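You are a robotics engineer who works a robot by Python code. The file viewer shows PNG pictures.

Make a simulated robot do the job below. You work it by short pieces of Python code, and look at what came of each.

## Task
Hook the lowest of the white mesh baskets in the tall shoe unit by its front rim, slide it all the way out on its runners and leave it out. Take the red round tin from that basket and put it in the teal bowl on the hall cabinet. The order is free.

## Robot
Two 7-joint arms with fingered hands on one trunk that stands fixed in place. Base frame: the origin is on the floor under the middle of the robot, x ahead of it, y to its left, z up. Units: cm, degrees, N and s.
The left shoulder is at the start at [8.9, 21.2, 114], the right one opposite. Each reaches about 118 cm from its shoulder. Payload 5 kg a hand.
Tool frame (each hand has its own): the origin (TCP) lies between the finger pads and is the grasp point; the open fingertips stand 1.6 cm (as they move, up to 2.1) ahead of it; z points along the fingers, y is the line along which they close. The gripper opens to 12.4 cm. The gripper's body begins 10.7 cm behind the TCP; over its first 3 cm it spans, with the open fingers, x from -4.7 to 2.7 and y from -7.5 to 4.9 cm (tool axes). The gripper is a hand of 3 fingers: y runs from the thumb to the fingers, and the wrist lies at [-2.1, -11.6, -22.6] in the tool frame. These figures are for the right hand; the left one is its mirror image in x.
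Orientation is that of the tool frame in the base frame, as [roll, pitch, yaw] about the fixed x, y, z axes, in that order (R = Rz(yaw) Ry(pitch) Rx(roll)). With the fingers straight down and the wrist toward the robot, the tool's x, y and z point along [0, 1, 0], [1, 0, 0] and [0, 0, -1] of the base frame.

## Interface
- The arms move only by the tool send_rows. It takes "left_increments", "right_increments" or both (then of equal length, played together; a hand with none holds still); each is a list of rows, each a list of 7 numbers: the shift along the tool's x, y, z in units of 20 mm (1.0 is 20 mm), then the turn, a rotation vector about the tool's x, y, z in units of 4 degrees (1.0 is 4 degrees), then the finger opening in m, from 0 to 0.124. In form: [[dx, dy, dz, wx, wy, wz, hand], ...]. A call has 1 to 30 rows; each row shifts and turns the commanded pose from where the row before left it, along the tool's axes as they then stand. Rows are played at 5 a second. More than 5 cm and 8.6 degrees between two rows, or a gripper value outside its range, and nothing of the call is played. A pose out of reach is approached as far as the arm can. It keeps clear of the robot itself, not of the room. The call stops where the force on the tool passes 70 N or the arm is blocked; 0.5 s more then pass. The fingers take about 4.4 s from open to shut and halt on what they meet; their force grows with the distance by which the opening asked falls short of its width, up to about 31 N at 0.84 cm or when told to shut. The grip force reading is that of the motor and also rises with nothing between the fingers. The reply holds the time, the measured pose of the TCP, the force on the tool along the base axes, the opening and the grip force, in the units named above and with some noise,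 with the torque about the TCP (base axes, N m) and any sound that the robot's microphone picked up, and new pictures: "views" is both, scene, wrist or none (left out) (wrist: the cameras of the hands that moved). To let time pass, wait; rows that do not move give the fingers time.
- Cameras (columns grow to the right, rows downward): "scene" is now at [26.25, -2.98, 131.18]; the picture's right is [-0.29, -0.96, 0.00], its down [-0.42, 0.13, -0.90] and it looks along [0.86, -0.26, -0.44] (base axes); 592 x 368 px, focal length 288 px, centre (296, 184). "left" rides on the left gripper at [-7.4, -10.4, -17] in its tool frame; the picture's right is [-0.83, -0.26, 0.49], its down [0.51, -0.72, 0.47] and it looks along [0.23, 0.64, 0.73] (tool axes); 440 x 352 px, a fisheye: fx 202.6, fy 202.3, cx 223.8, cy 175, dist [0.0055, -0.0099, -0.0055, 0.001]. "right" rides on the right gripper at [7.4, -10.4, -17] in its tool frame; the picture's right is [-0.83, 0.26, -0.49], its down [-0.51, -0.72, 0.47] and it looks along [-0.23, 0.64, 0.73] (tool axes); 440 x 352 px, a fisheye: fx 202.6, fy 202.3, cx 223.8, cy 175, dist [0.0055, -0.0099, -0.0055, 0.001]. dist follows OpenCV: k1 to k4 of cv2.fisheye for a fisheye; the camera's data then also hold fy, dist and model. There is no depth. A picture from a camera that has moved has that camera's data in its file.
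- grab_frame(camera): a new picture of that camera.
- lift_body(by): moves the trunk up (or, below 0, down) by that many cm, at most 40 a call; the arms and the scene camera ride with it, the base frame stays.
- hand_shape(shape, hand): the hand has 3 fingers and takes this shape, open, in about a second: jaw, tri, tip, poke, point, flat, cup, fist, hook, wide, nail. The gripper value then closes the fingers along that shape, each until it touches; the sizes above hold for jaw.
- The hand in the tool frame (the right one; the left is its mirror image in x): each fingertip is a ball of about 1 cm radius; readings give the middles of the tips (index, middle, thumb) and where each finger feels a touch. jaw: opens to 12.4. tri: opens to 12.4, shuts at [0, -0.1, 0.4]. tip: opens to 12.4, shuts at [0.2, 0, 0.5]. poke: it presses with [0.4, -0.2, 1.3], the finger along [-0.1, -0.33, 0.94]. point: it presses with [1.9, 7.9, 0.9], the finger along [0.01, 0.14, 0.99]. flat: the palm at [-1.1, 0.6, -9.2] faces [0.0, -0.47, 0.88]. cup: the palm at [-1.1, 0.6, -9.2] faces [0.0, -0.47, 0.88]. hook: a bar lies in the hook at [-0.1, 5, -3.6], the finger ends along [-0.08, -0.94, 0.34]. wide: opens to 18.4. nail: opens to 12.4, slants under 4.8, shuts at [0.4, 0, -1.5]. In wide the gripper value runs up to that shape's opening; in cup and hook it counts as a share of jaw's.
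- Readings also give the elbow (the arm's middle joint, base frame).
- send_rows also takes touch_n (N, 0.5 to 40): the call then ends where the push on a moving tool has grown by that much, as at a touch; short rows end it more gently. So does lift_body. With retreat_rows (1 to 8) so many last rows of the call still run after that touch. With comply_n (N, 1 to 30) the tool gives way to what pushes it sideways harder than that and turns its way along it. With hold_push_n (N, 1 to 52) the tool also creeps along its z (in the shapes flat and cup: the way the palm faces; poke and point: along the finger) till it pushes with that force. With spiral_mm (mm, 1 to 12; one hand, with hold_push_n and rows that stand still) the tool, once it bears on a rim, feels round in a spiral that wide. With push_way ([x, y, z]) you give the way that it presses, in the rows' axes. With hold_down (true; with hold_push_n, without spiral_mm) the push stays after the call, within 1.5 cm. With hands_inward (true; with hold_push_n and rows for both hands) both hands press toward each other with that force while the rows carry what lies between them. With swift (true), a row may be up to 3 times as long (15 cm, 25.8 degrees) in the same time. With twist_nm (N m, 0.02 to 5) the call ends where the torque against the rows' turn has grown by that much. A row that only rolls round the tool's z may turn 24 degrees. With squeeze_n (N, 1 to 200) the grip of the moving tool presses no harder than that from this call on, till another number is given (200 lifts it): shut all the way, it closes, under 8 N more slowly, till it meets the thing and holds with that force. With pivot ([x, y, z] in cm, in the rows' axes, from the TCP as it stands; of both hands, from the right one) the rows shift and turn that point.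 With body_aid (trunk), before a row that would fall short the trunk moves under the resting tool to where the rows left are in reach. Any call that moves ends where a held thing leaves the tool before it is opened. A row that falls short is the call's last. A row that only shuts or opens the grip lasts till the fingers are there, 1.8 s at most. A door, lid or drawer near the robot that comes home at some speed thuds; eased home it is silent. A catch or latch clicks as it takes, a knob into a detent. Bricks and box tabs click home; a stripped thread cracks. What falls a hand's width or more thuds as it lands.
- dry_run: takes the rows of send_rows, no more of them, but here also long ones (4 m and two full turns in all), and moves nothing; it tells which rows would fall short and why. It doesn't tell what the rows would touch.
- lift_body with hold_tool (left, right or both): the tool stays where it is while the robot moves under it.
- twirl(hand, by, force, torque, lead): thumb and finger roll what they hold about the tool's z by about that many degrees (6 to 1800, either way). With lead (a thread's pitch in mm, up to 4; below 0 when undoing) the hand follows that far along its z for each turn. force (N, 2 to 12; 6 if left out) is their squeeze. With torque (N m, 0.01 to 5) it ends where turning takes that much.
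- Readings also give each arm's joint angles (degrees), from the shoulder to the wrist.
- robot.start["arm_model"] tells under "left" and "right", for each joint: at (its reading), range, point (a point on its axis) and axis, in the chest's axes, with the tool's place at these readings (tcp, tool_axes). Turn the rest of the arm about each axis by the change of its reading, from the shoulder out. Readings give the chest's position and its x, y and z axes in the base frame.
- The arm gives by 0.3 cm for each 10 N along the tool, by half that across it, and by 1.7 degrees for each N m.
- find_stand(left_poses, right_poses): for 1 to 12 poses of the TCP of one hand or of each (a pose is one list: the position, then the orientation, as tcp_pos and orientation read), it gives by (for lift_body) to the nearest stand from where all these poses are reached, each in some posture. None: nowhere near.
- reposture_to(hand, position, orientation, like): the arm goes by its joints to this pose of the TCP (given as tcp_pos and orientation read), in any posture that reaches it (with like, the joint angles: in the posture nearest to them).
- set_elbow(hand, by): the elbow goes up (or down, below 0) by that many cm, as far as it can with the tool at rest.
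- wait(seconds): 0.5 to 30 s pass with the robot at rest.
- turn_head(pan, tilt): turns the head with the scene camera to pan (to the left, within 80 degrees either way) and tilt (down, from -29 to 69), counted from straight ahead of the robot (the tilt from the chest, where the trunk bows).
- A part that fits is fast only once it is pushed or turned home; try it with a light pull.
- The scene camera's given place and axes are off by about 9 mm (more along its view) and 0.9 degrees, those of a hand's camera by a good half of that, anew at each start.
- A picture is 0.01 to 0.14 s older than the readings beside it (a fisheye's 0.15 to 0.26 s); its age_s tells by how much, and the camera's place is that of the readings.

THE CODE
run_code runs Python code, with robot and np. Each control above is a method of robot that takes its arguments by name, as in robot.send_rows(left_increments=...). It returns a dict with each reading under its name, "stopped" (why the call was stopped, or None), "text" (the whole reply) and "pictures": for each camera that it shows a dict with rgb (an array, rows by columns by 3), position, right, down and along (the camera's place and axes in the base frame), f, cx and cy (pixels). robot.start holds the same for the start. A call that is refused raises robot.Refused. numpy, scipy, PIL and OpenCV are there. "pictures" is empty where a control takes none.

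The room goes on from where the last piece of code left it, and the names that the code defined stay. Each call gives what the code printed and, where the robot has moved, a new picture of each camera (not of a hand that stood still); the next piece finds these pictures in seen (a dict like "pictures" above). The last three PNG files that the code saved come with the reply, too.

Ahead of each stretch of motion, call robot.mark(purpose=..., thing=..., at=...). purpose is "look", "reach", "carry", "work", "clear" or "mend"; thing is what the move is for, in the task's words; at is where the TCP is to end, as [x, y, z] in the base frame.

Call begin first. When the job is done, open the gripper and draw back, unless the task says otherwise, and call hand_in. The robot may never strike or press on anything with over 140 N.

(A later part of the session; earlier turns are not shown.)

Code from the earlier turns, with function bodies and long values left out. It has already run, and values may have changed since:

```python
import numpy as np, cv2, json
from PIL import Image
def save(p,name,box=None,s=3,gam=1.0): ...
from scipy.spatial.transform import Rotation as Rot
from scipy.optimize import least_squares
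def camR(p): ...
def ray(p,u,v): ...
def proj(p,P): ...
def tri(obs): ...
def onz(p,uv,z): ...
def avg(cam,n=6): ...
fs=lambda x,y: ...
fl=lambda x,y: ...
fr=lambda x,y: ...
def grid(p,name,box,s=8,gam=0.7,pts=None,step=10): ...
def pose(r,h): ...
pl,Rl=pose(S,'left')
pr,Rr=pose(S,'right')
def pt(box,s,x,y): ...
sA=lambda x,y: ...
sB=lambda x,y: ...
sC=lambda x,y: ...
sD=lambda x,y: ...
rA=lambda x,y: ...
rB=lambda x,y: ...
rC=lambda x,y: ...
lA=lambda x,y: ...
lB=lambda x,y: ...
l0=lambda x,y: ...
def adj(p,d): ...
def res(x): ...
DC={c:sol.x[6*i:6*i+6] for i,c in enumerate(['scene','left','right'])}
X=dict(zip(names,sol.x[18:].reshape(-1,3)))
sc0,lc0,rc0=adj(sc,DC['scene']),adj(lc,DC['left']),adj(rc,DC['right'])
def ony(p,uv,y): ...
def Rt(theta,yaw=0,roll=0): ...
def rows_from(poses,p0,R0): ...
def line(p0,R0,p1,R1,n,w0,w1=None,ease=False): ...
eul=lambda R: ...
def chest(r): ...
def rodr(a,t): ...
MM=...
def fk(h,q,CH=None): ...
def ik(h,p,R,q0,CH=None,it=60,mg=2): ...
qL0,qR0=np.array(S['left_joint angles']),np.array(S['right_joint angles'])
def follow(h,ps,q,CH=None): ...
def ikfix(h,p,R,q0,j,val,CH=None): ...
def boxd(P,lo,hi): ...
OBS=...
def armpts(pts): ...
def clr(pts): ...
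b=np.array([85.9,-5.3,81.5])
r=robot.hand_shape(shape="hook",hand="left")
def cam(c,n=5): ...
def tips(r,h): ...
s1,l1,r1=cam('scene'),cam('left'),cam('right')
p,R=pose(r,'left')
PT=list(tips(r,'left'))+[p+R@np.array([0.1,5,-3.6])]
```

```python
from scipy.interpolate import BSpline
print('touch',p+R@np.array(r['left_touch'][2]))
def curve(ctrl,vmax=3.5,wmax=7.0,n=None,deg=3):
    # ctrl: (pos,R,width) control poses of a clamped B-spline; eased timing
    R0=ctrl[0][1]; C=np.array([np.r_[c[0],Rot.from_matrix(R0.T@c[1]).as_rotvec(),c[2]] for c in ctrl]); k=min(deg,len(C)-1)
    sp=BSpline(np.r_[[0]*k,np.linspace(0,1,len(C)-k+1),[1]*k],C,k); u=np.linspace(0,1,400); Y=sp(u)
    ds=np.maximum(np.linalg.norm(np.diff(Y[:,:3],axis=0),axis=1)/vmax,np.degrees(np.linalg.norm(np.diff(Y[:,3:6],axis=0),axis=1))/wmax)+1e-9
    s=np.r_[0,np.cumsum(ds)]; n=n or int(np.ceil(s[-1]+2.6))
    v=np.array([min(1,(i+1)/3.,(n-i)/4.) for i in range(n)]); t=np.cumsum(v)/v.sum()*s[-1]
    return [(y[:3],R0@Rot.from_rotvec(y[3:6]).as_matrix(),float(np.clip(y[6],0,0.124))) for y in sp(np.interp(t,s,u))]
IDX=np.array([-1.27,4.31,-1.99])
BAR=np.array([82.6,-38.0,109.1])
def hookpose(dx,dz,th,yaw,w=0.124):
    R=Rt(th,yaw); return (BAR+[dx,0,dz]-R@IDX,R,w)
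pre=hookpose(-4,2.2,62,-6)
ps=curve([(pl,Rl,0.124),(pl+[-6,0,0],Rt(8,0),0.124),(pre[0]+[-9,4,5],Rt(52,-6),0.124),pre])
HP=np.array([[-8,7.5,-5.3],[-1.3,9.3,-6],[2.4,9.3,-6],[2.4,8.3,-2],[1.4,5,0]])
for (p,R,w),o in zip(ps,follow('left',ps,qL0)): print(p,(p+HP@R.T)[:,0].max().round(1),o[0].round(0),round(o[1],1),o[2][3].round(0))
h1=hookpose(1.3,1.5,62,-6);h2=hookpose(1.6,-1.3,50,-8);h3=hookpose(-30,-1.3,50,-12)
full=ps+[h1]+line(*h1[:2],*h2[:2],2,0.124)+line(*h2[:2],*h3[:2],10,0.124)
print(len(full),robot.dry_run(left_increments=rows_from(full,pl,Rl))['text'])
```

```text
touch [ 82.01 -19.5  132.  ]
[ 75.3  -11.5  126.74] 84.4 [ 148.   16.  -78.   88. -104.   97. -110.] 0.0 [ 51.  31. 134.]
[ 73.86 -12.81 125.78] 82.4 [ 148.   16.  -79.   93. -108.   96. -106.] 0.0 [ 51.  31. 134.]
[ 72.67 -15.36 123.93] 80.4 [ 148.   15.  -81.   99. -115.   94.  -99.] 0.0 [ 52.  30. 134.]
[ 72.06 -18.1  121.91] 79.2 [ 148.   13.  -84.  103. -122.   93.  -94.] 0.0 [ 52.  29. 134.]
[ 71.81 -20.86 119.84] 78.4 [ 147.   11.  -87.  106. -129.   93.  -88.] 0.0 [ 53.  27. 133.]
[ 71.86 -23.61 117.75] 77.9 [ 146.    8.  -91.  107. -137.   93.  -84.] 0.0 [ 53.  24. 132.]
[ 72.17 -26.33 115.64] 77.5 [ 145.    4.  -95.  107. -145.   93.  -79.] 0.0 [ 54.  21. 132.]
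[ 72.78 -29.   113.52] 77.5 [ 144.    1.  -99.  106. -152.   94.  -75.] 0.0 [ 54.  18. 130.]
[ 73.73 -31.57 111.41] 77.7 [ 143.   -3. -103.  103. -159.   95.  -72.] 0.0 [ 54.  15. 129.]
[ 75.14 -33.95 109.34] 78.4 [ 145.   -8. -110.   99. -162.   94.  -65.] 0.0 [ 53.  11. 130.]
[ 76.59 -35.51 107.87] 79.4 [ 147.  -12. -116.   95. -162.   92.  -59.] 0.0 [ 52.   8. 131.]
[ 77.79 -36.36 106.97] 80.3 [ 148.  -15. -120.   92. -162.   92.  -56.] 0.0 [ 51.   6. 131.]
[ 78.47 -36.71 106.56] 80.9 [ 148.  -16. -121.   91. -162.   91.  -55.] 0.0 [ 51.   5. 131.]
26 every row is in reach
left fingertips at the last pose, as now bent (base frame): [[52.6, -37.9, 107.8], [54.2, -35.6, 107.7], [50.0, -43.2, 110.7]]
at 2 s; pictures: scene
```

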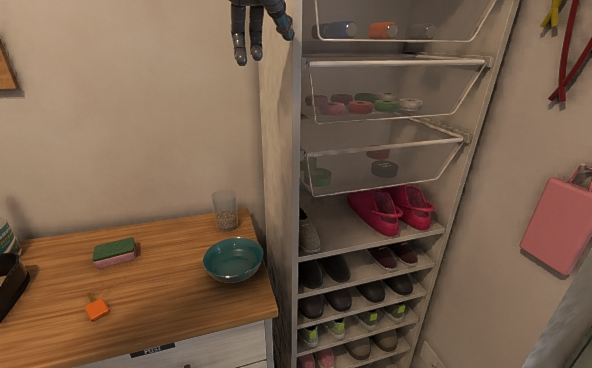

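```python
CMD={'left':(pl,Rl,0.124),'right':(pr,Rr,0.124)}
def show(r,h):
    print('stopped:',r['stopped'],'t',r['time'])
    for k in r:
        if k.startswith(h) or not (k.startswith('left') or k.startswith('right') or k in('text','pictures','stopped','time','chest axes','head pan, tilt')): print(' ',k,r[k])
    print('  tips',tips(r,h).round(2).tolist())
def go(h,ps,**kw):
    global r
    r=robot.send_rows(**{h+'_increments':rows_from(ps,*CMD[h][:2])},**kw)
    CMD[h]=ps[-1] if (r['stopped'] is None and 'comply_n' not in kw and 'hold_push_n' not in kw) else (*pose(r,h),ps[-1][2])
    show(r,h); return r
ps=curve([(pl,Rl,0.124),(pl+[-3,0.3,0],Rt(3,0),0.124),(pl+[-7.5,-1,-1],Rt(12,0),0.124),(pre[0]+[-9,4,5],Rt(52,-6),0.124),pre])
for p,R,w in ps[:4]: print(p,p+R@HP[0])
robot.mark(purpose="reach",thing="front rim of the lowest white mesh basket",at=list(map(float,pre[0])))
go('left',ps)
s2,l2,r2=cam('scene'),cam('left'),cam('right')
def seg(a,b,n=15): return list(np.linspace(X[a],X[b],n))
PT=list(tips(r,'left'))+seg('rimL','rimR')+list(np.linspace(X['bot2L'],X['bot2L']+[-0.4,-36,0],13))
grid(s2,'a.png',(290,90,480,210),6,pts=PT); grid(l2,'b.png',(0,0,440,352),3,pts=PT,step=20); grid(r2,'c.png',(180,50,300,150),9,pts=PT)
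```

```text
[ 75.26 -11.18 126.89] [ 82.64 -19.18 132.35]
[ 73.1  -11.62 126.47] [ 80.1  -19.63 132.4 ]
[ 71.16 -13.71 124.94] [ 77.35 -21.75 131.68]
[ 70.29 -16.38 123.04] [ 75.57 -24.45 130.48]
stopped: None t 5.0
  left_tcp_pos [78.5, -36.67, 106.46]
  left_orientation [118.0, 0.0, 84.1]
  left_force [-0.6, 0.5, 0.8]
  left_ft_torque [0.0, -0.01, 0.02]
  left_width 4.01
  left_gripper_force 0.0
  left_shape hook
  left_fingertips [[-1.23, 4.26, -1.98], [1.57, 4.55, -1.22], [-6.13, 5.88, -5.05]]
  left_joint angles [146.0, -14.8, -119.7, 90.9, -163.9, 91.7, -56.5]
  left_elbow [51.71, 5.62, 130.12]
  left joints allow a turn about the tool's z of [30.0, -70.0]
  trunk travel left (down, up) [-33.2, 23.2]
  chest position [7.18, -0.0, 115.1]
  tips [[78.62, -37.92, 111.15], [79.71, -35.22, 111.05], [76.18, -42.59, 114.02]]
at 5 s; pictures: scene, left, a.png, b.png, c.png
```

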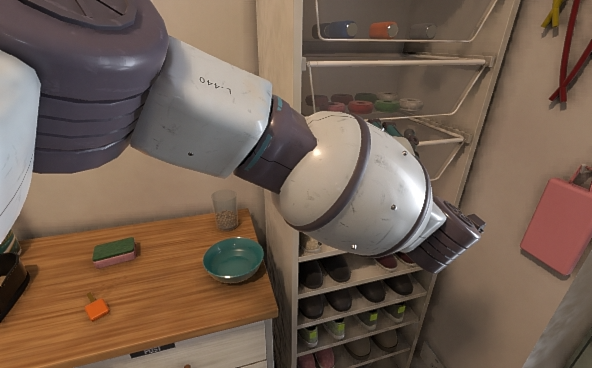

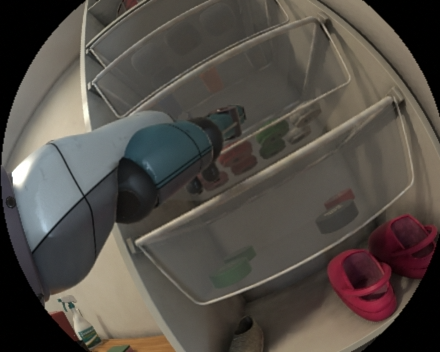

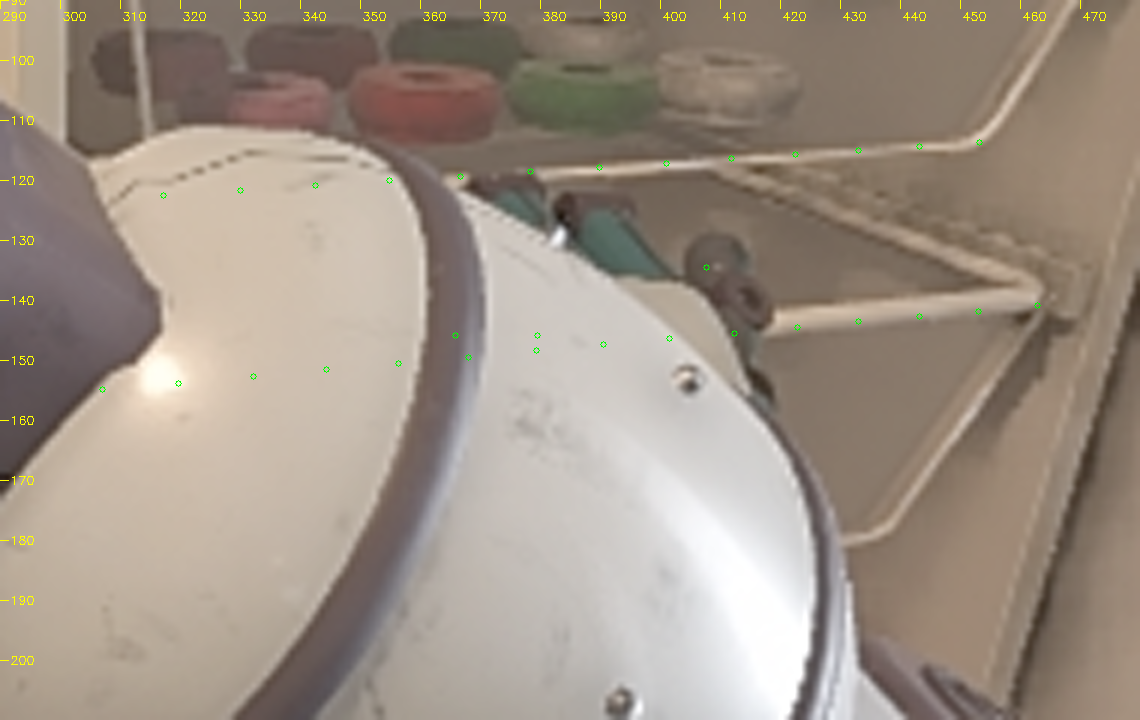

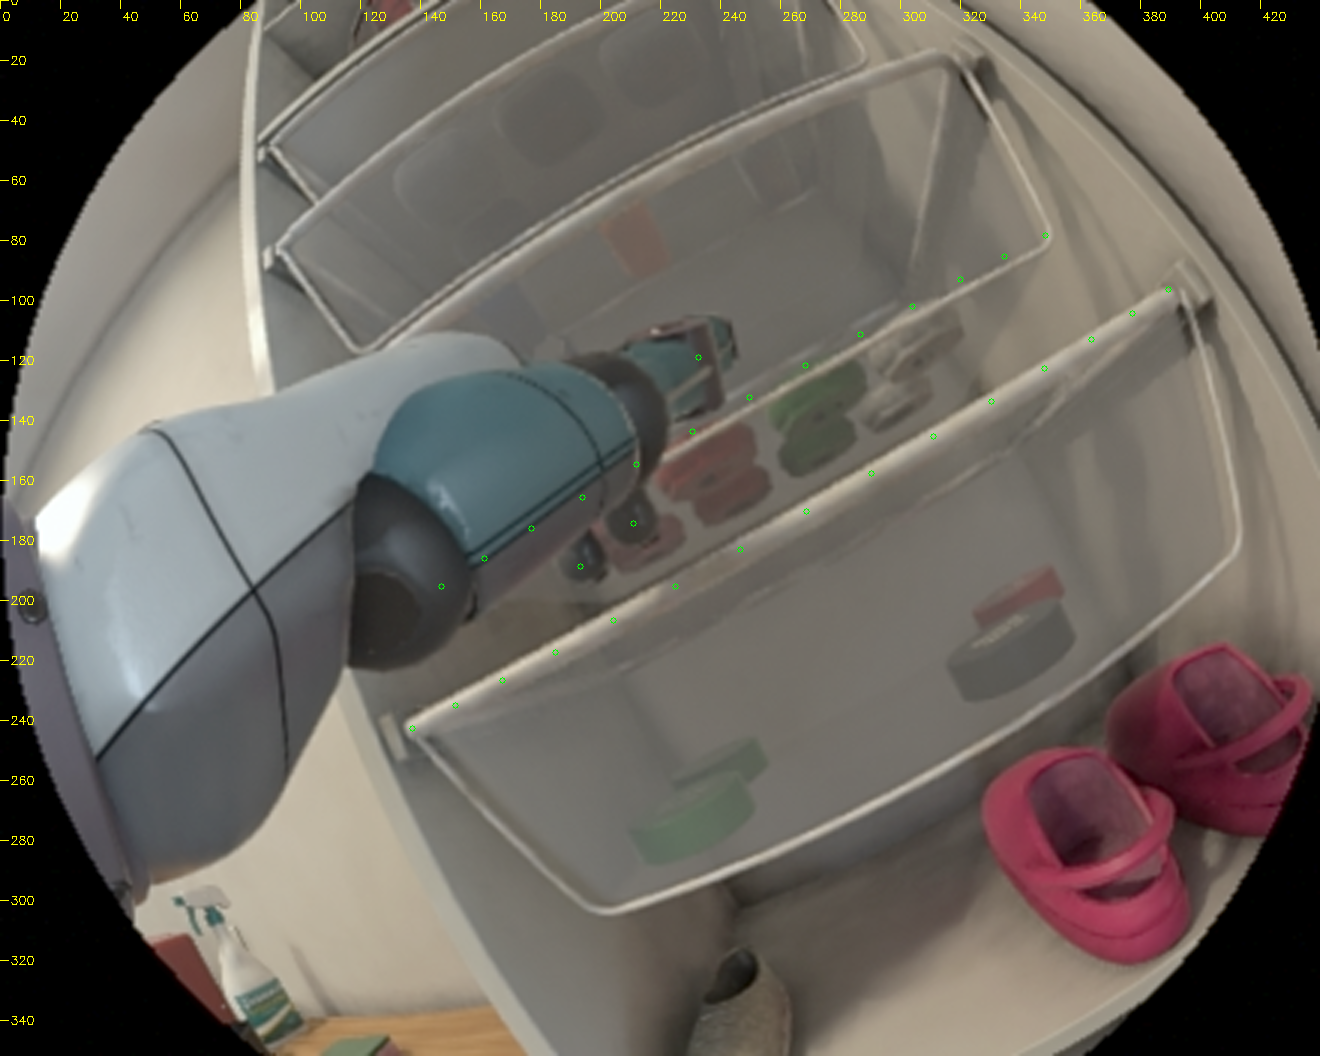

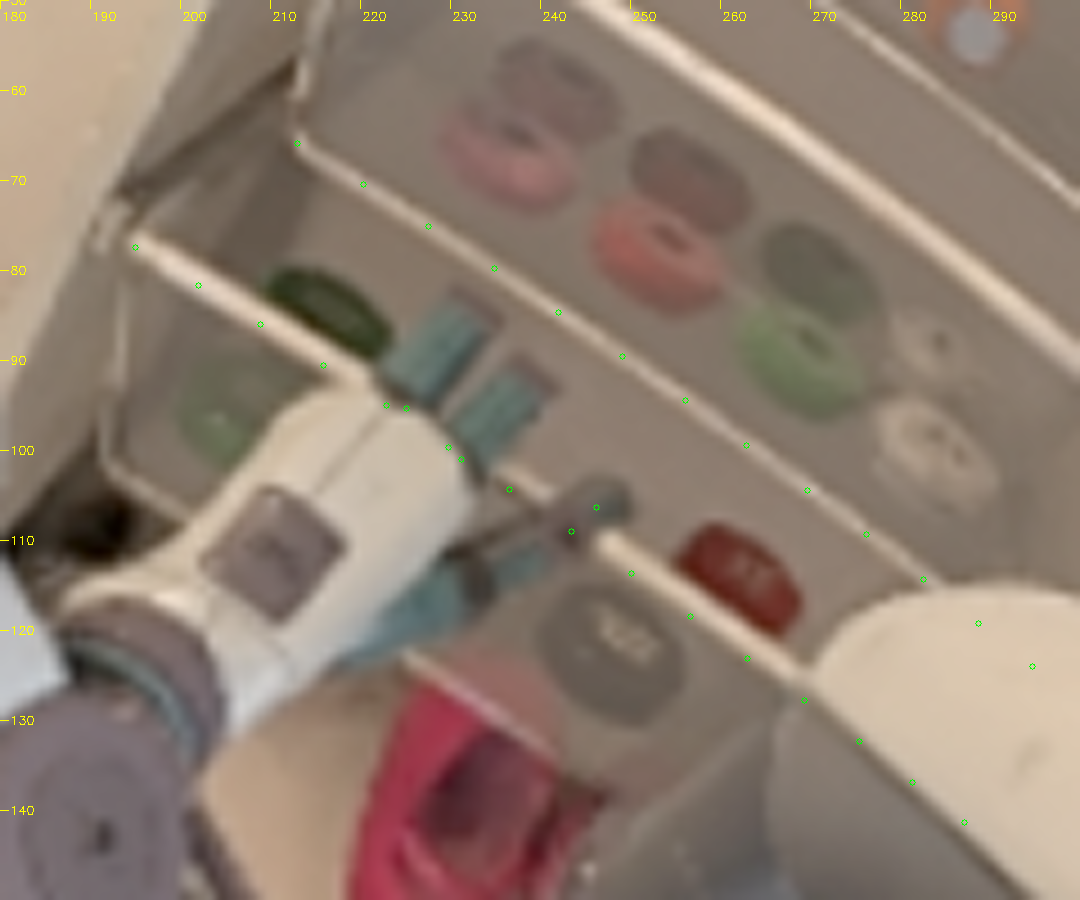

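```python
def rect(p,P0,name=None,half=2.5,ys=(-28,-58)):
    # strip around a line along y, in the plane across the view; returns picture
    d=np.array(P0)-p['position']; d[1]=0; d/=np.linalg.norm(d); n=np.array([-d[2],0,d[0]])
    Y=np.linspace(*ys,150); T=np.linspace(half,-half,51)
    U=np.array([[proj(p,np.array([P0[0],y,P0[2]])+t*n) for y in Y] for t in T]).astype(np.float32)-0.5
    im=cv2.remap(p['rgb'],U[...,0],U[...,1],cv2.INTER_CUBIC); im=cv2.resize(im,(900,255),interpolation=cv2.INTER_CUBIC)
    im=cv2.normalize(im,None,0,255,cv2.NORM_MINMAX)
    for t in range(-2,3):
        y=int(127.5-t*50)
        for x in range(0,900,100): cv2.line(im,(x,y),(x+(24 if t==0 else 8),y),(0,255,0),1)
    print('n',n); return im
B=[82.6,0,109.2]; W=[85.4,0,115.2]
Image.fromarray(np.vstack([rect(lc0,B),rect(l2,B),rect(sc0,B),rect(rc0,B)])).save('a.png')
Image.fromarray(np.vstack([rect(lc0,W),rect(l2,W)])).save('b.png')
pts=fk('left',r['left_joint angles'],chest(r))[2]; print(pts)
grid(s2,'c.png',(0,0,592,368),2,pts=list(armpts(pts)[24:]),step=20)
```

```text
n [0.91 0.   0.42]
n [-0.14  0.    0.99]
n [0.37 0.   0.93]
n [0.5  0.   0.87]
n [0.83 0.   0.55]
n [-0.33  0.    0.94]
[[  8.85  12.79 114.  ]
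 [  8.85  21.17 113.99]
 [ 21.66  17.51 119.31]
 [ 51.51   5.95 129.78]
 [ 54.31  -6.83 123.33]
 [ 53.44 -31.93 106.87]
 [ 58.84 -32.48 107.72]]
at 5 s; pictures: a.png, b.png, c.png
```

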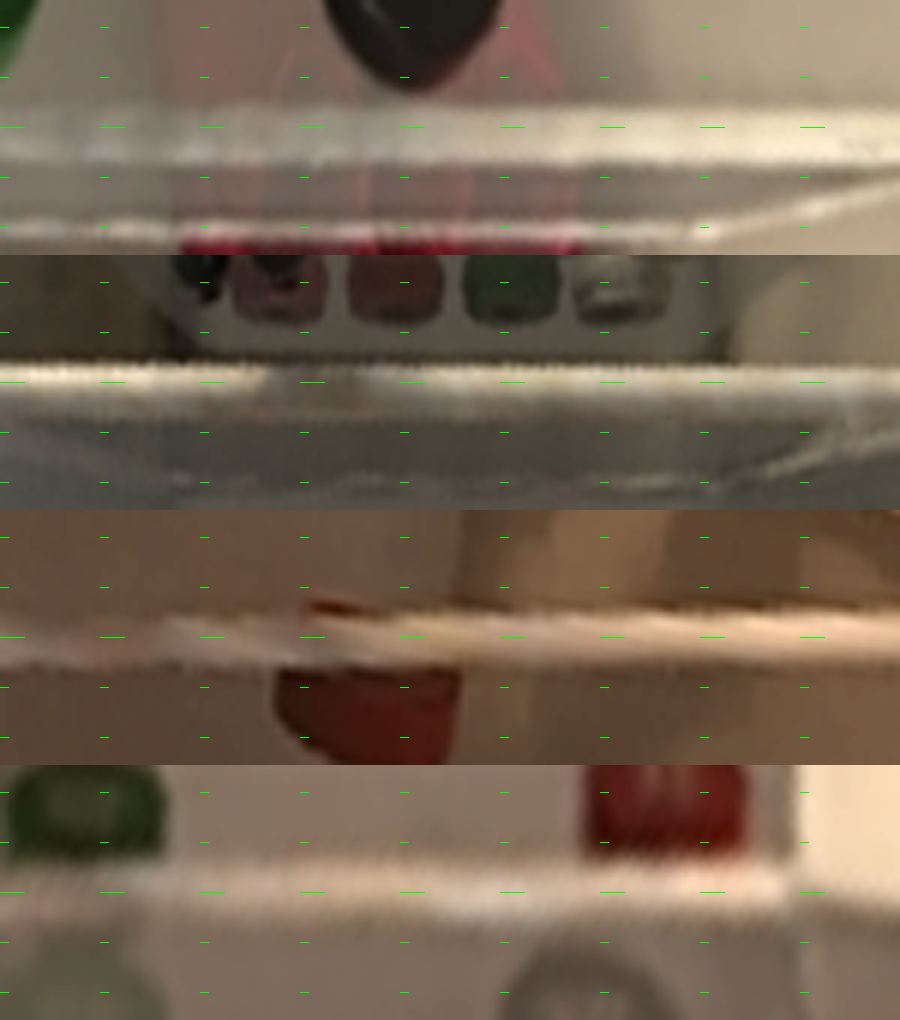

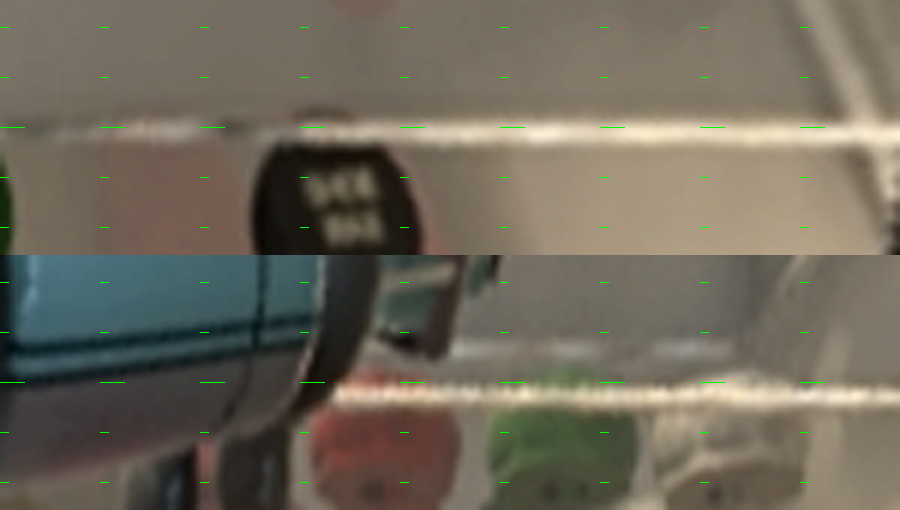

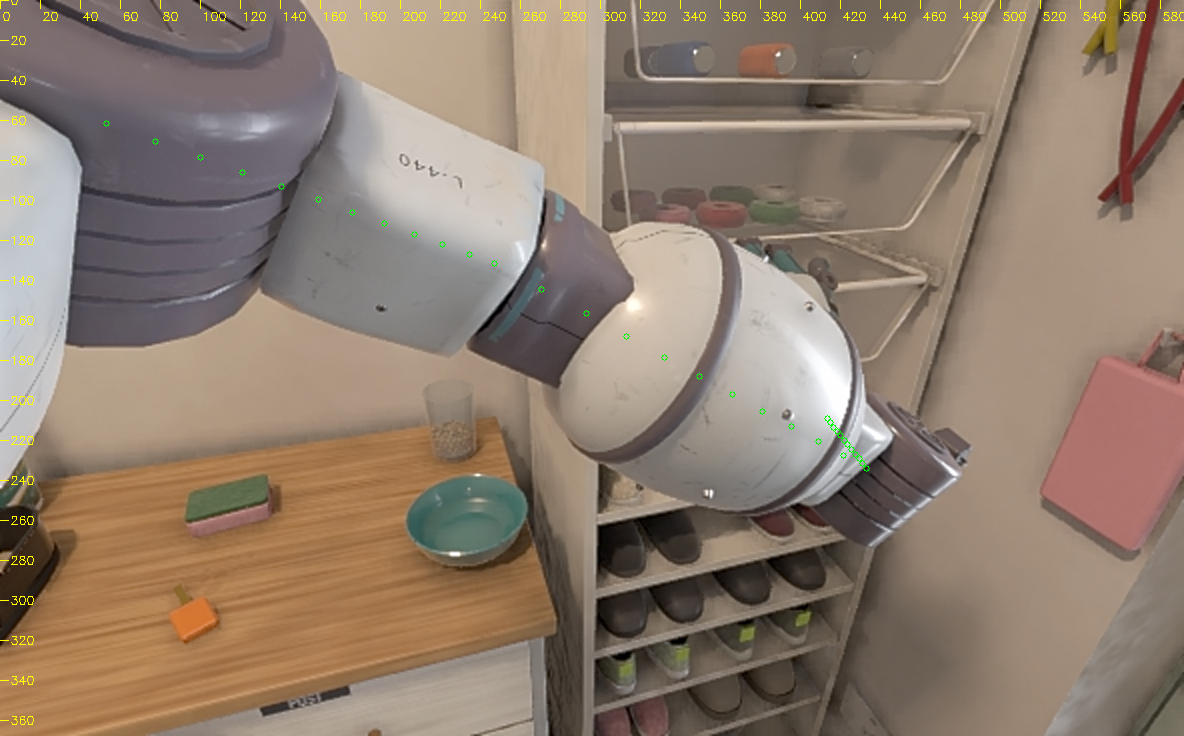

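```python
BAR=np.array([82.5,-38.0,109.15]); IDX=np.array([-1.25,4.28,-1.98])
ps=[hookpose(-3,2.15,62,-6),hookpose(-1.6,2.05,62,-6),hookpose(-0.2,2.0,62,-6),hookpose(0.9,1.75,62,-6),hookpose(1.65,0.95,60,-6),hookpose(1.9,0,56,-6),hookpose(1.85,-0.8,53,-6),hookpose(1.8,-1.3,51,-6)]
robot.mark(purpose="reach",thing="front rim of the lowest white mesh basket",at=list(map(float,ps[-1][0])))
go('left',ps,touch_n=5)
l3,r3=cam('left'),cam('right')
PT=list(tips(r,'left'))
grid(l3,'a.png',(130,80,330,260),5,pts=PT); grid(r3,'b.png',(180,50,300,150),8,pts=PT)
```

```text
stopped: None t 8.7
  left_tcp_pos [83.4, -36.69, 103.28]
  left_orientation [129.0, 0.2, 84.1]
  left_force [-0.4, -0.9, 0.3]
  left_ft_torque [0.0, 0.04, 0.02]
  left_width 4.01
  left_gripper_force 0.0
  left_shape hook
  left_fingertips [[-1.23, 4.26, -1.98], [1.57, 4.55, -1.22], [-6.13, 5.88, -5.05]]
  left_touch [[-1.32, 3.46, -2.48], None, None]
  left_joint angles [140.2, -11.5, -114.7, 84.2, -160.7, 81.4, -64.9]
  left_elbow [53.46, 8.63, 125.88]
  left joints allow a turn about the tool's z of [110.0, -60.0]
  trunk travel left (down, up) [-33.2, 23.2]
  chest position [7.17, -0.01, 115.09]
  tips [[84.41, -38.02, 107.84], [85.47, -35.31, 107.58], [82.55, -42.74, 111.05]]
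at 9 s; pictures: scene, left, a.png, b.png
```

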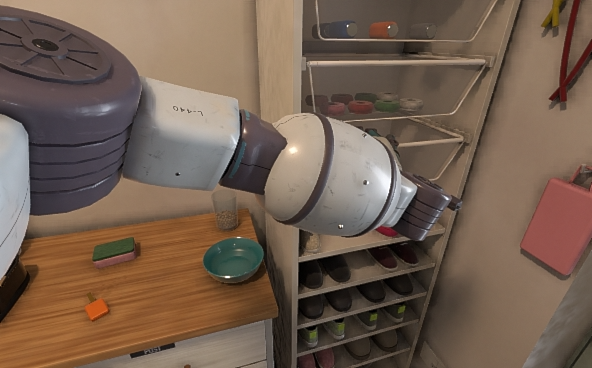

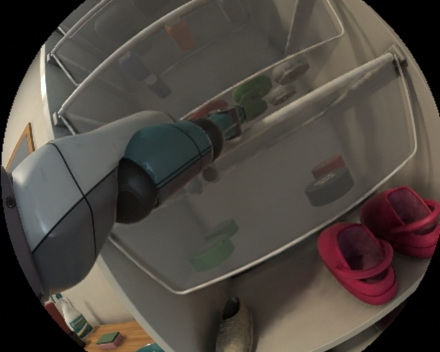

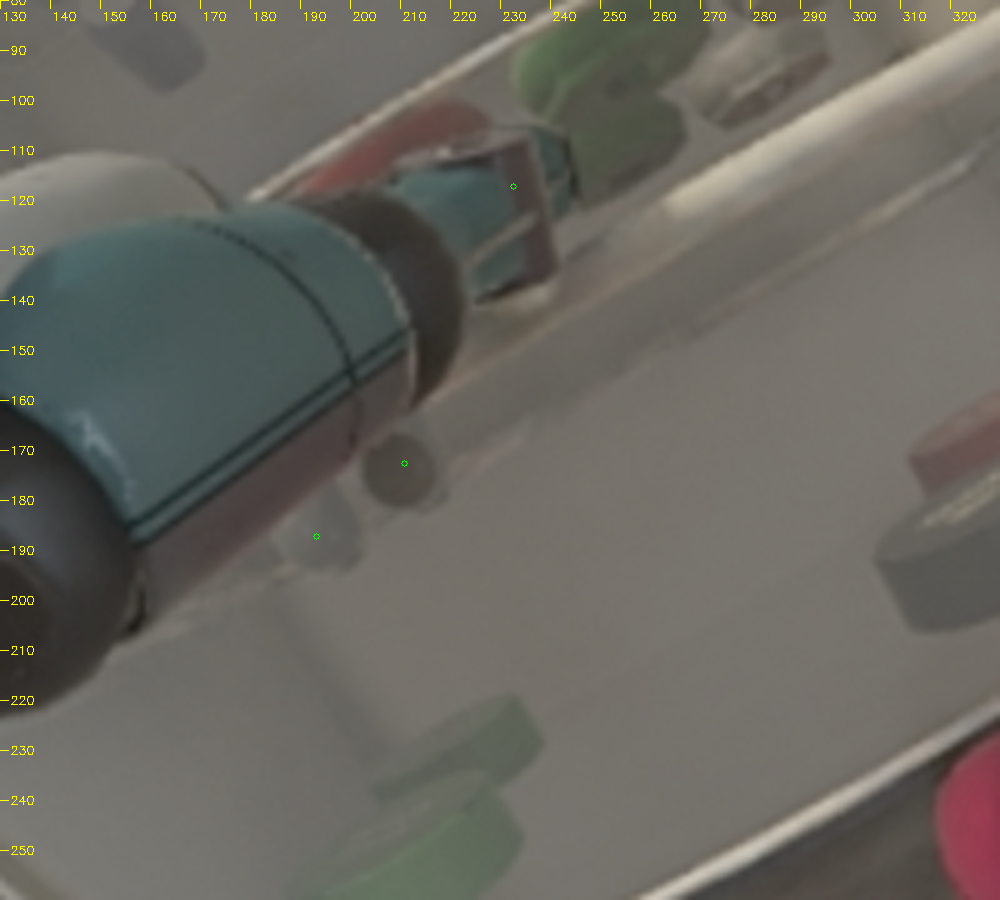

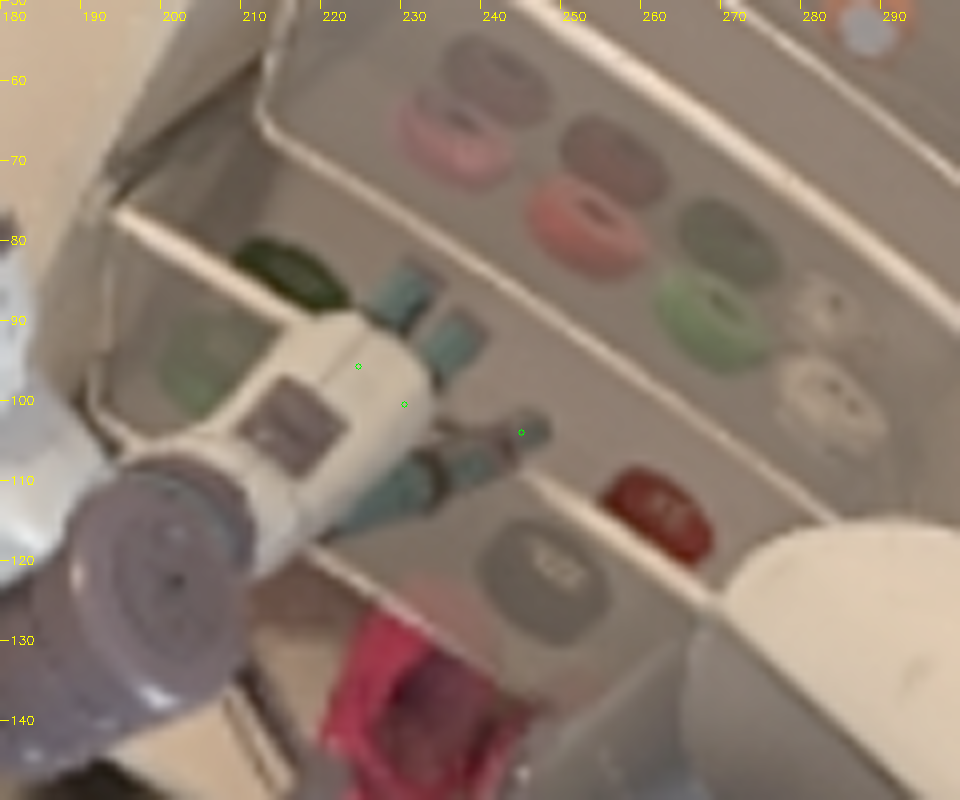

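```python
def pullpose(d): return hookpose(1.8-d,-1.3,51-d/30,-6-5*d/30)
ds=np.cumsum([0.3,0.6,0.9,1.2]+[1.4]*9+[1.1,0.8,0.5])
robot.mark(purpose="work",thing="lowest white mesh basket",at=list(map(float,pullpose(27)[0])))
go('left',[pullpose(d) for d in ds])
r4=cam('right'); grid(r4,'a.png',(120,30,320,220),5,pts=list(tips(r,'left')))
```

```text
stopped: None t 12.3
  left_tcp_pos [65.34, -36.62, 103.3]
  left_orientation [129.4, -0.1, 81.1]
  left_force [1.2, 0.9, 0.4]
  left_ft_torque [-0.04, 0.04, 0.03]
  left_width 3.95
  left_gripper_force 0.1
  left_shape hook
  left_fingertips [[-1.23, 4.26, -1.98], [1.57, 4.55, -1.22], [-6.13, 5.88, -5.05]]
  left_touch [[-1.36, 3.45, -2.47], None, None]
  left_joint angles [137.0, -10.8, -105.8, 105.7, -164.0, 102.3, -68.0]
  left_elbow [54.14, 8.84, 124.2]
  left joints allow a turn about the tool's z of [100.0, -50.0]
  trunk travel left (down, up) [-33.2, 23.2]
  chest position [7.14, -0.02, 115.12]
  tips [[66.31, -38.02, 107.85], [67.5, -35.38, 107.59], [64.22, -42.66, 111.04]]
at 12 s; pictures: scene, left, a.png
```

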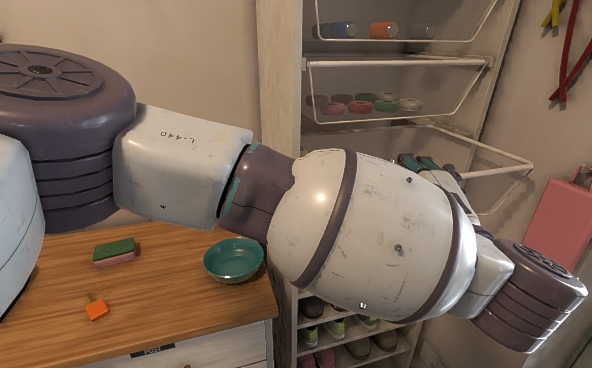

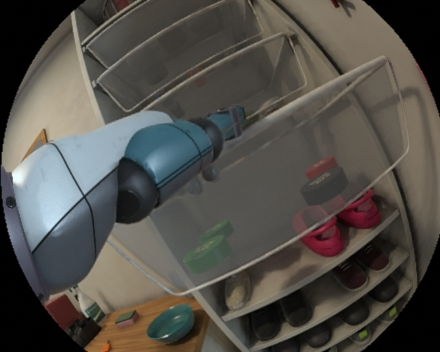

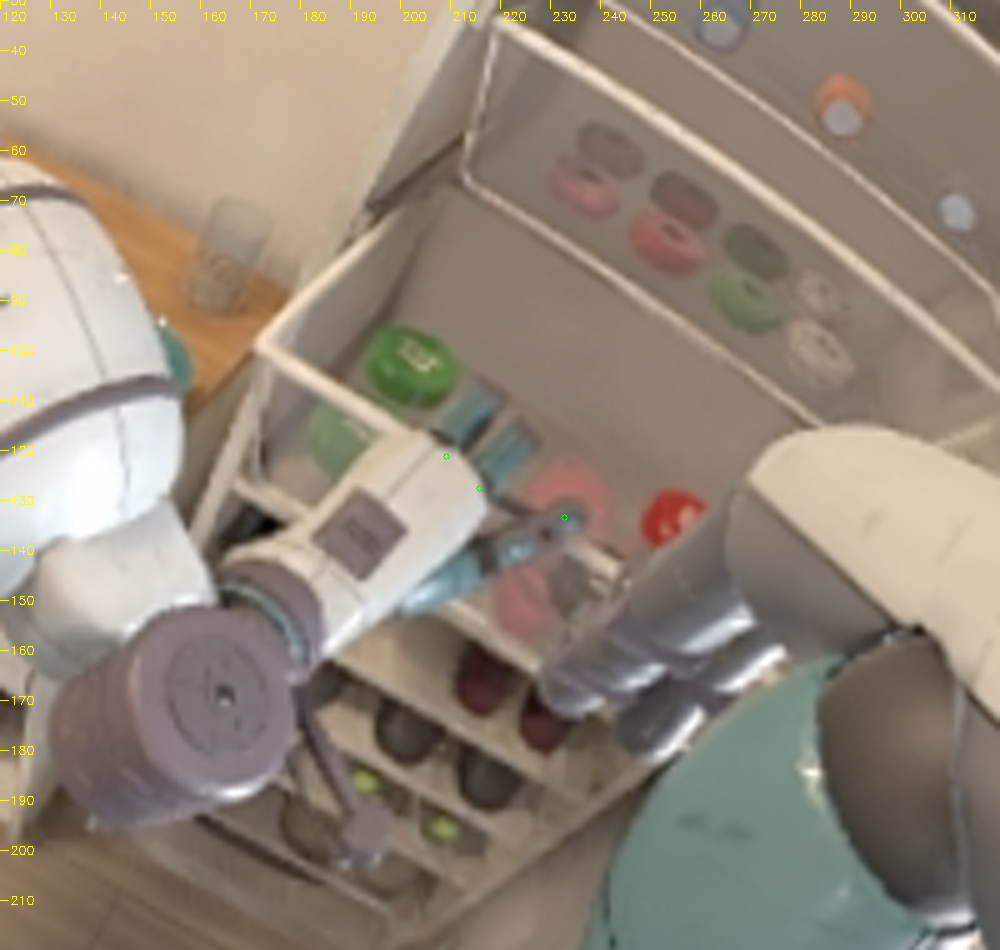

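```python
d0=ds[-1]
def pullpose2(d): return hookpose(1.8-d,-1.3,50.4-(d-d0)/18,-9-7*(d-d0)/18)
ps=[pullpose2(d) for d in d0+np.arange(1,19)*1.0]
d=robot.dry_run(left_increments=rows_from(ps,*CMD['left'][:2])); print(d['text'])
if 'every row' in d['text']:
    go('left',ps,touch_n=7)
    r4=cam('right'); grid(r4,'a.png',(100,30,320,250),5,pts=list(tips(r,'left')))
```

```text
every row is in reach
left fingertips at the last pose, as now bent (base frame): [[48.3, -37.9, 107.8], [49.9, -35.6, 107.6], [45.7, -42.4, 111.1]]
stopped: stopped in row 9 (left hand): the force on the tool changed by as much as was asked; the commanded pose now lies on the row's line, as far along as the tool got t 16.3
  left_tcp_pos [58.14, -36.46, 103.26]
  left_orientation [130.6, 0.2, 78.3]
  left_force [6.7, -0.4, 1.0]
  left_ft_torque [0.0, 0.26, 0.08]
  left_width 3.97
  left_gripper_force 0.0
  left_shape hook
  left_fingertips [[-1.22, 4.25, -2.05], [1.57, 4.55, -1.22], [-6.13, 5.88, -5.05]]
  left_touch [[-1.27, 3.83, -2.39], None, None]
  left_joint angles [136.9, -12.3, -103.1, 113.2, -162.9, 108.7, -67.8]
  left_elbow [54.03, 7.69, 123.91]
  left joints allow a turn about the tool's z of [100.0, -10.0]
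  trunk travel left (down, up) [-32.9, 23.4]
  chest position [7.37, -0.04, 114.88]
  stopped in row 9 (left hand) the force on the tool changed by as much as was asked; the commanded pose now lies on the row's line, as far along as the tool got
  tips [[59.08, -37.88, 107.83], [60.45, -35.32, 107.5], [56.89, -42.43, 111.03]]
at 16 s; pictures: scene, left, a.png
```

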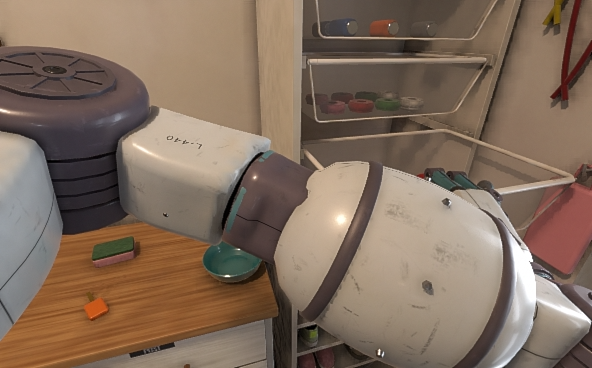

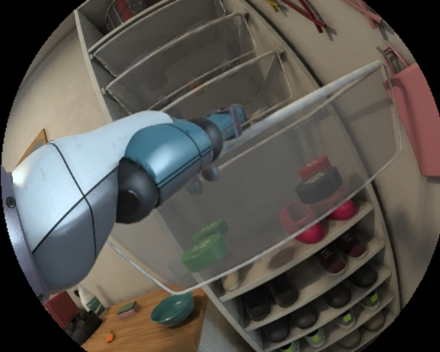

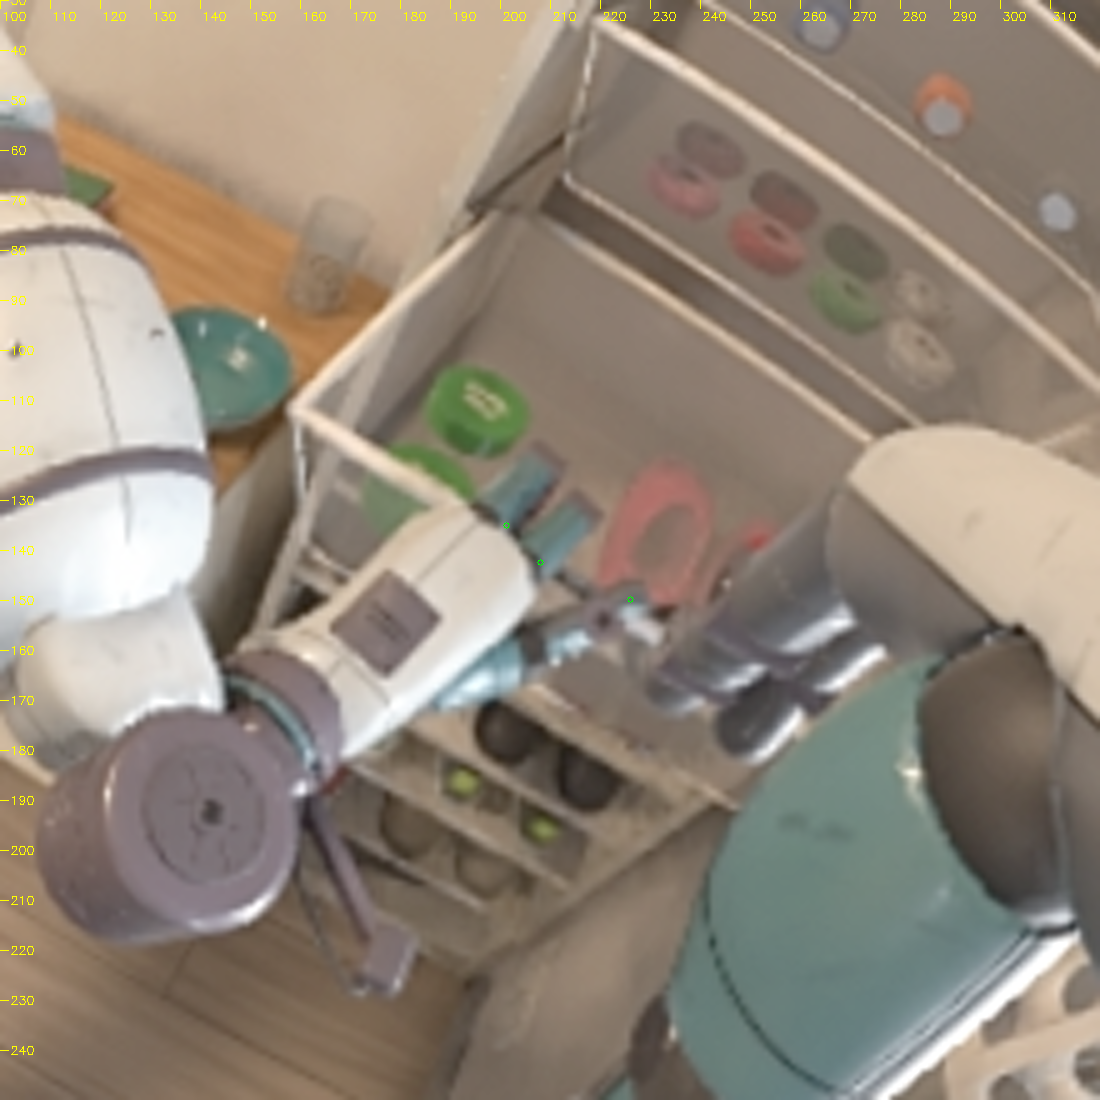

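```python
s5,l5=cam('scene'),cam('left')
grid(s5,'a.png',(490,140,592,290),7); grid(l5,'b.png',(340,20,440,200),6)
print('back rim',onz(r4,(100+600/5,30+255/5),109.05),onz(r4,(100+860/5,30+432/5),109.05),'front-left',onz(r4,(100+298/5,30+407/5),109.05))
grid(sc0,'c.png',(490,140,592,290),7)
```

```text
back rim [ 90.18 -30.52 109.05] [ 90.38 -55.08 109.05] front-left [ 58.26 -22.59 109.05]
at 16 s; pictures: a.png, b.png, c.png
```

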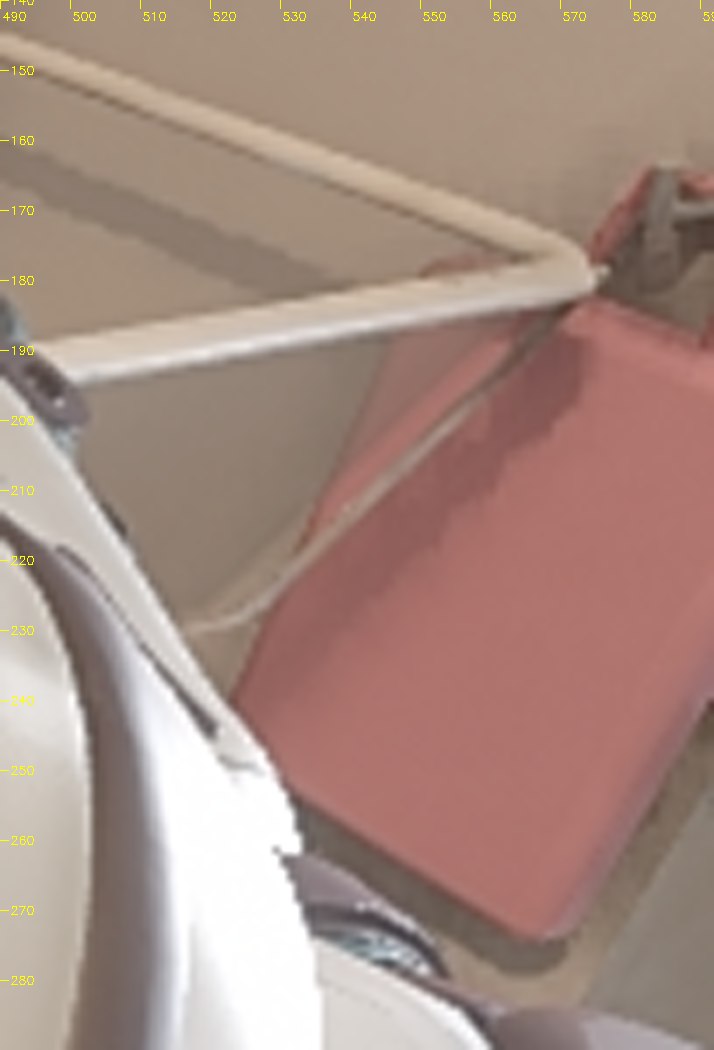

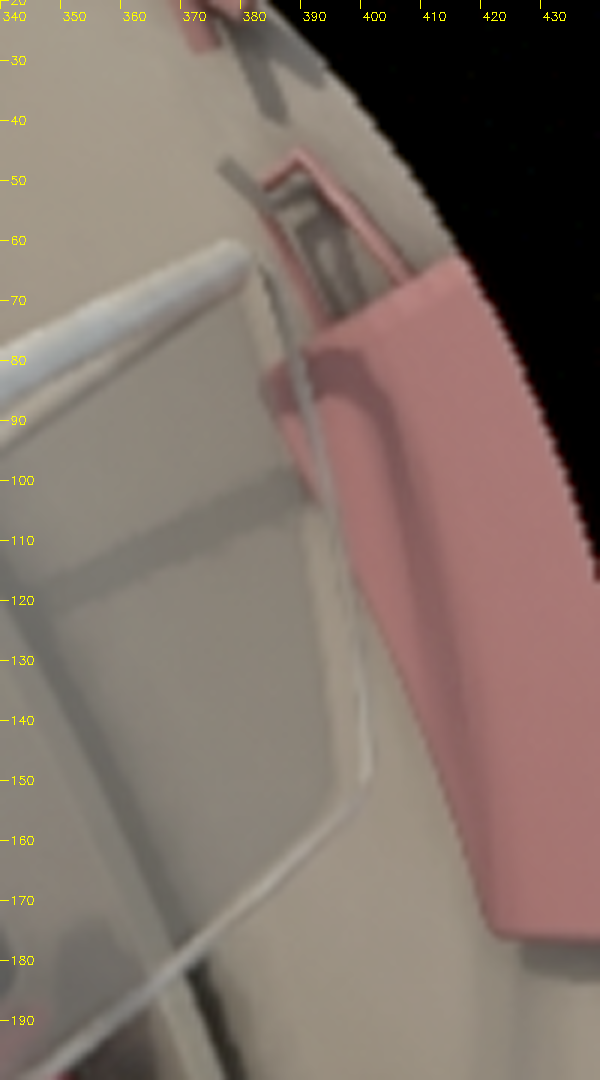

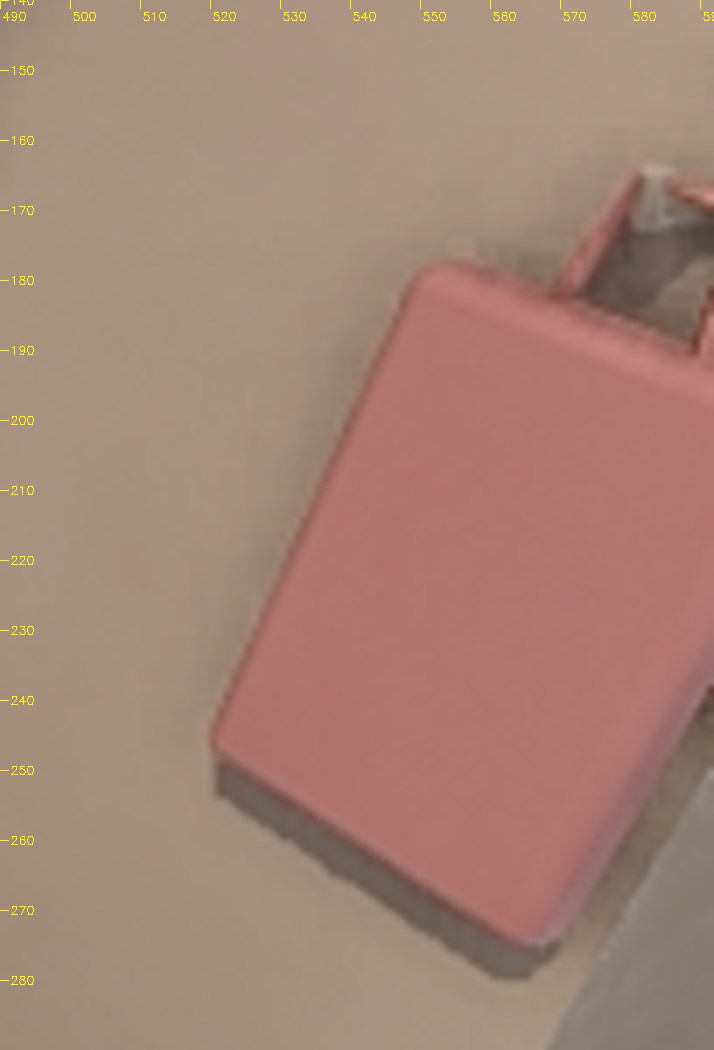

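```python
p0,R0=pose(r,'left'); i0=p0+R0@IDX
def hp(d,th,yaw): 
    R=Rt(th,yaw); return (i0+d-R@IDX,R,0.124)
rest=(np.array([54,24,113.]),Rt(38,-20),0.124)
ps=[hp([0.55,0,0.05],49.5,-11.7),hp([0.9,0,0.8],50,-12),hp([1.0,0,2.3],50.5,-12),hp([0.8,0.3,4.2],51,-12)]
ps+=curve([ps[-1],hp([0,2,8.5],50,-13),hp([-1,20,9],46,-15),rest],vmax=4.4)[1:]
for (p,R,w),o in zip(ps,follow('left',ps,r['left_joint angles'],chest(r))): print(p,p+R@IDX,o[0].round(0),round(o[1],1),o[2][3].round(0),clr(o[2])['head'])
print(robot.dry_run(left_increments=rows_from(ps,*CMD['left'][:2]))['text'])
```

```text
[ 58.7  -36.45 103.31] [ 59.7  -37.93 107.85] [ 138.  -12. -104.  113. -162.  107.  -67.] 0.0 [ 54.   8. 124.] 23.6
[ 59.1  -36.45 104.05] [ 60.05 -37.93 108.6 ] [ 139.  -12. -104.  113. -162.  107.  -67.] 0.0 [ 54.   8. 125.] 23.5
[ 59.24 -36.46 105.54] [ 60.15 -37.93 110.1 ] [ 140.  -11. -103.  113. -162.  107.  -68.] 0.0 [ 54.   8. 126.] 23.4
[ 59.08 -36.17 107.43] [ 59.95 -37.63 112.  ] [ 141.  -11. -101.  114. -161.  107.  -69.] 0.0 [ 53.   9. 127.] 23.3
[ 58.47 -32.8  109.71] [ 59.4  -34.29 114.26] [ 143.   -6.  -99.  119. -159.  107.  -70.] 0.0 [ 54.  13. 129.] 24.1
[ 58.04 -28.7  110.66] [ 59.03 -30.22 115.19] [ 144.   -1.  -98.  125. -158.  106.  -70.] 0.0 [ 54.  17. 130.] 25.3
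[ 57.66 -24.52 111.22] [ 58.71 -26.07 115.73] [ 144.    4.  -97.  130. -157.  106.  -70.] 0.0 [ 54.  21. 130.] 25.4
[ 57.31 -20.31 111.61] [ 58.42 -21.9  116.09] [ 145.   10.  -97.  135. -156.  105.  -71.] 0.0 [ 54.  26. 130.] 23.5
[ 56.98 -16.1  111.89] [ 58.14 -17.71 116.35] [ 145.   16.  -97.  140. -156.  103.  -72.] 0.0 [ 53.  31. 131.] 21.7
[ 56.66 -11.88 112.11] [ 57.86 -13.53 116.54] [ 146.   21.  -96.  142. -154.  100.  -74.] 1.3 [ 52.  35. 131.] 20.7
[ 56.34  -7.67 112.28] [ 57.6   -9.34 116.69] [ 146.   27.  -94.  142. -150.   96.  -78.] 3.9 [ 50.  39. 130.] 20.6
[ 56.02  -3.44 112.42] [ 57.33  -5.15 116.8 ] [ 146.   34.  -92.  142. -145.   90.  -83.] 6.0 [ 48.  45. 129.] 21.2
[ 55.71   0.78 112.54] [ 57.06  -0.96 116.9 ] [ 147.   42.  -90.  142. -140.   82.  -90.] 7.7 [ 44.  51. 128.] 23.1
[ 55.4    5.   112.65] [ 56.8    3.23 116.97] [ 148.   52.  -90.  142. -134.   72.  -97.] 8.7 [ 38.  57. 127.] 26.5
[ 55.09   9.22 112.74] [ 56.53   7.42 117.04] [ 149.   62.  -91.  142. -129.   62. -106.] 9.1 [ 32.  62. 125.] 30.3
[ 54.78  13.44 112.82] [ 56.27  11.61 117.09] [ 151.   72.  -93.  142. -123.   54. -115.] 8.9 [ 25.  66. 122.] 30.3
[ 54.47  17.67 112.89] [ 56.    15.8  117.13] [ 152.   81.  -94.  142. -117.   48. -126.] 8.2 [ 19.  68. 119.] 30.3
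[ 54.23  20.83 112.95] [ 55.8   18.95 117.17] [ 152.   87.  -95.  142. -112.   45. -133.] 7.3 [ 14.  69. 116.] 30.3
[ 54.08  22.94 112.98] [ 55.66  21.04 117.19] [ 152.   91.  -95.  142. -109.   44. -138.] 6.6 [ 11.  69. 115.] 30.3
[ 54.  24. 113.] [ 55.6   22.09 117.2 ] [ 153.   93.  -95.  142. -108.   43. -140.] 6.2 [ 10.  69. 114.] 30.3
left hand would fall short: row 11, 12, 13, 14, 15, 16, 17, 18, 19, 20 (row 11: joint 4 at its end (1 is at the shoulder); short by 4.5 cm and 1.0 degrees; the last pose is in reach with the trunk moved by -20.0 cm; with body_aid the robot looks for a place from which the rows are in reach)
left fingertips at the last pose, as now bent (base frame): [[55.6, 22.1, 117.3], [57.2, 24.4, 116.9], [53.2, 17.6, 120.7]]
at 16 s; pictures: scene
```

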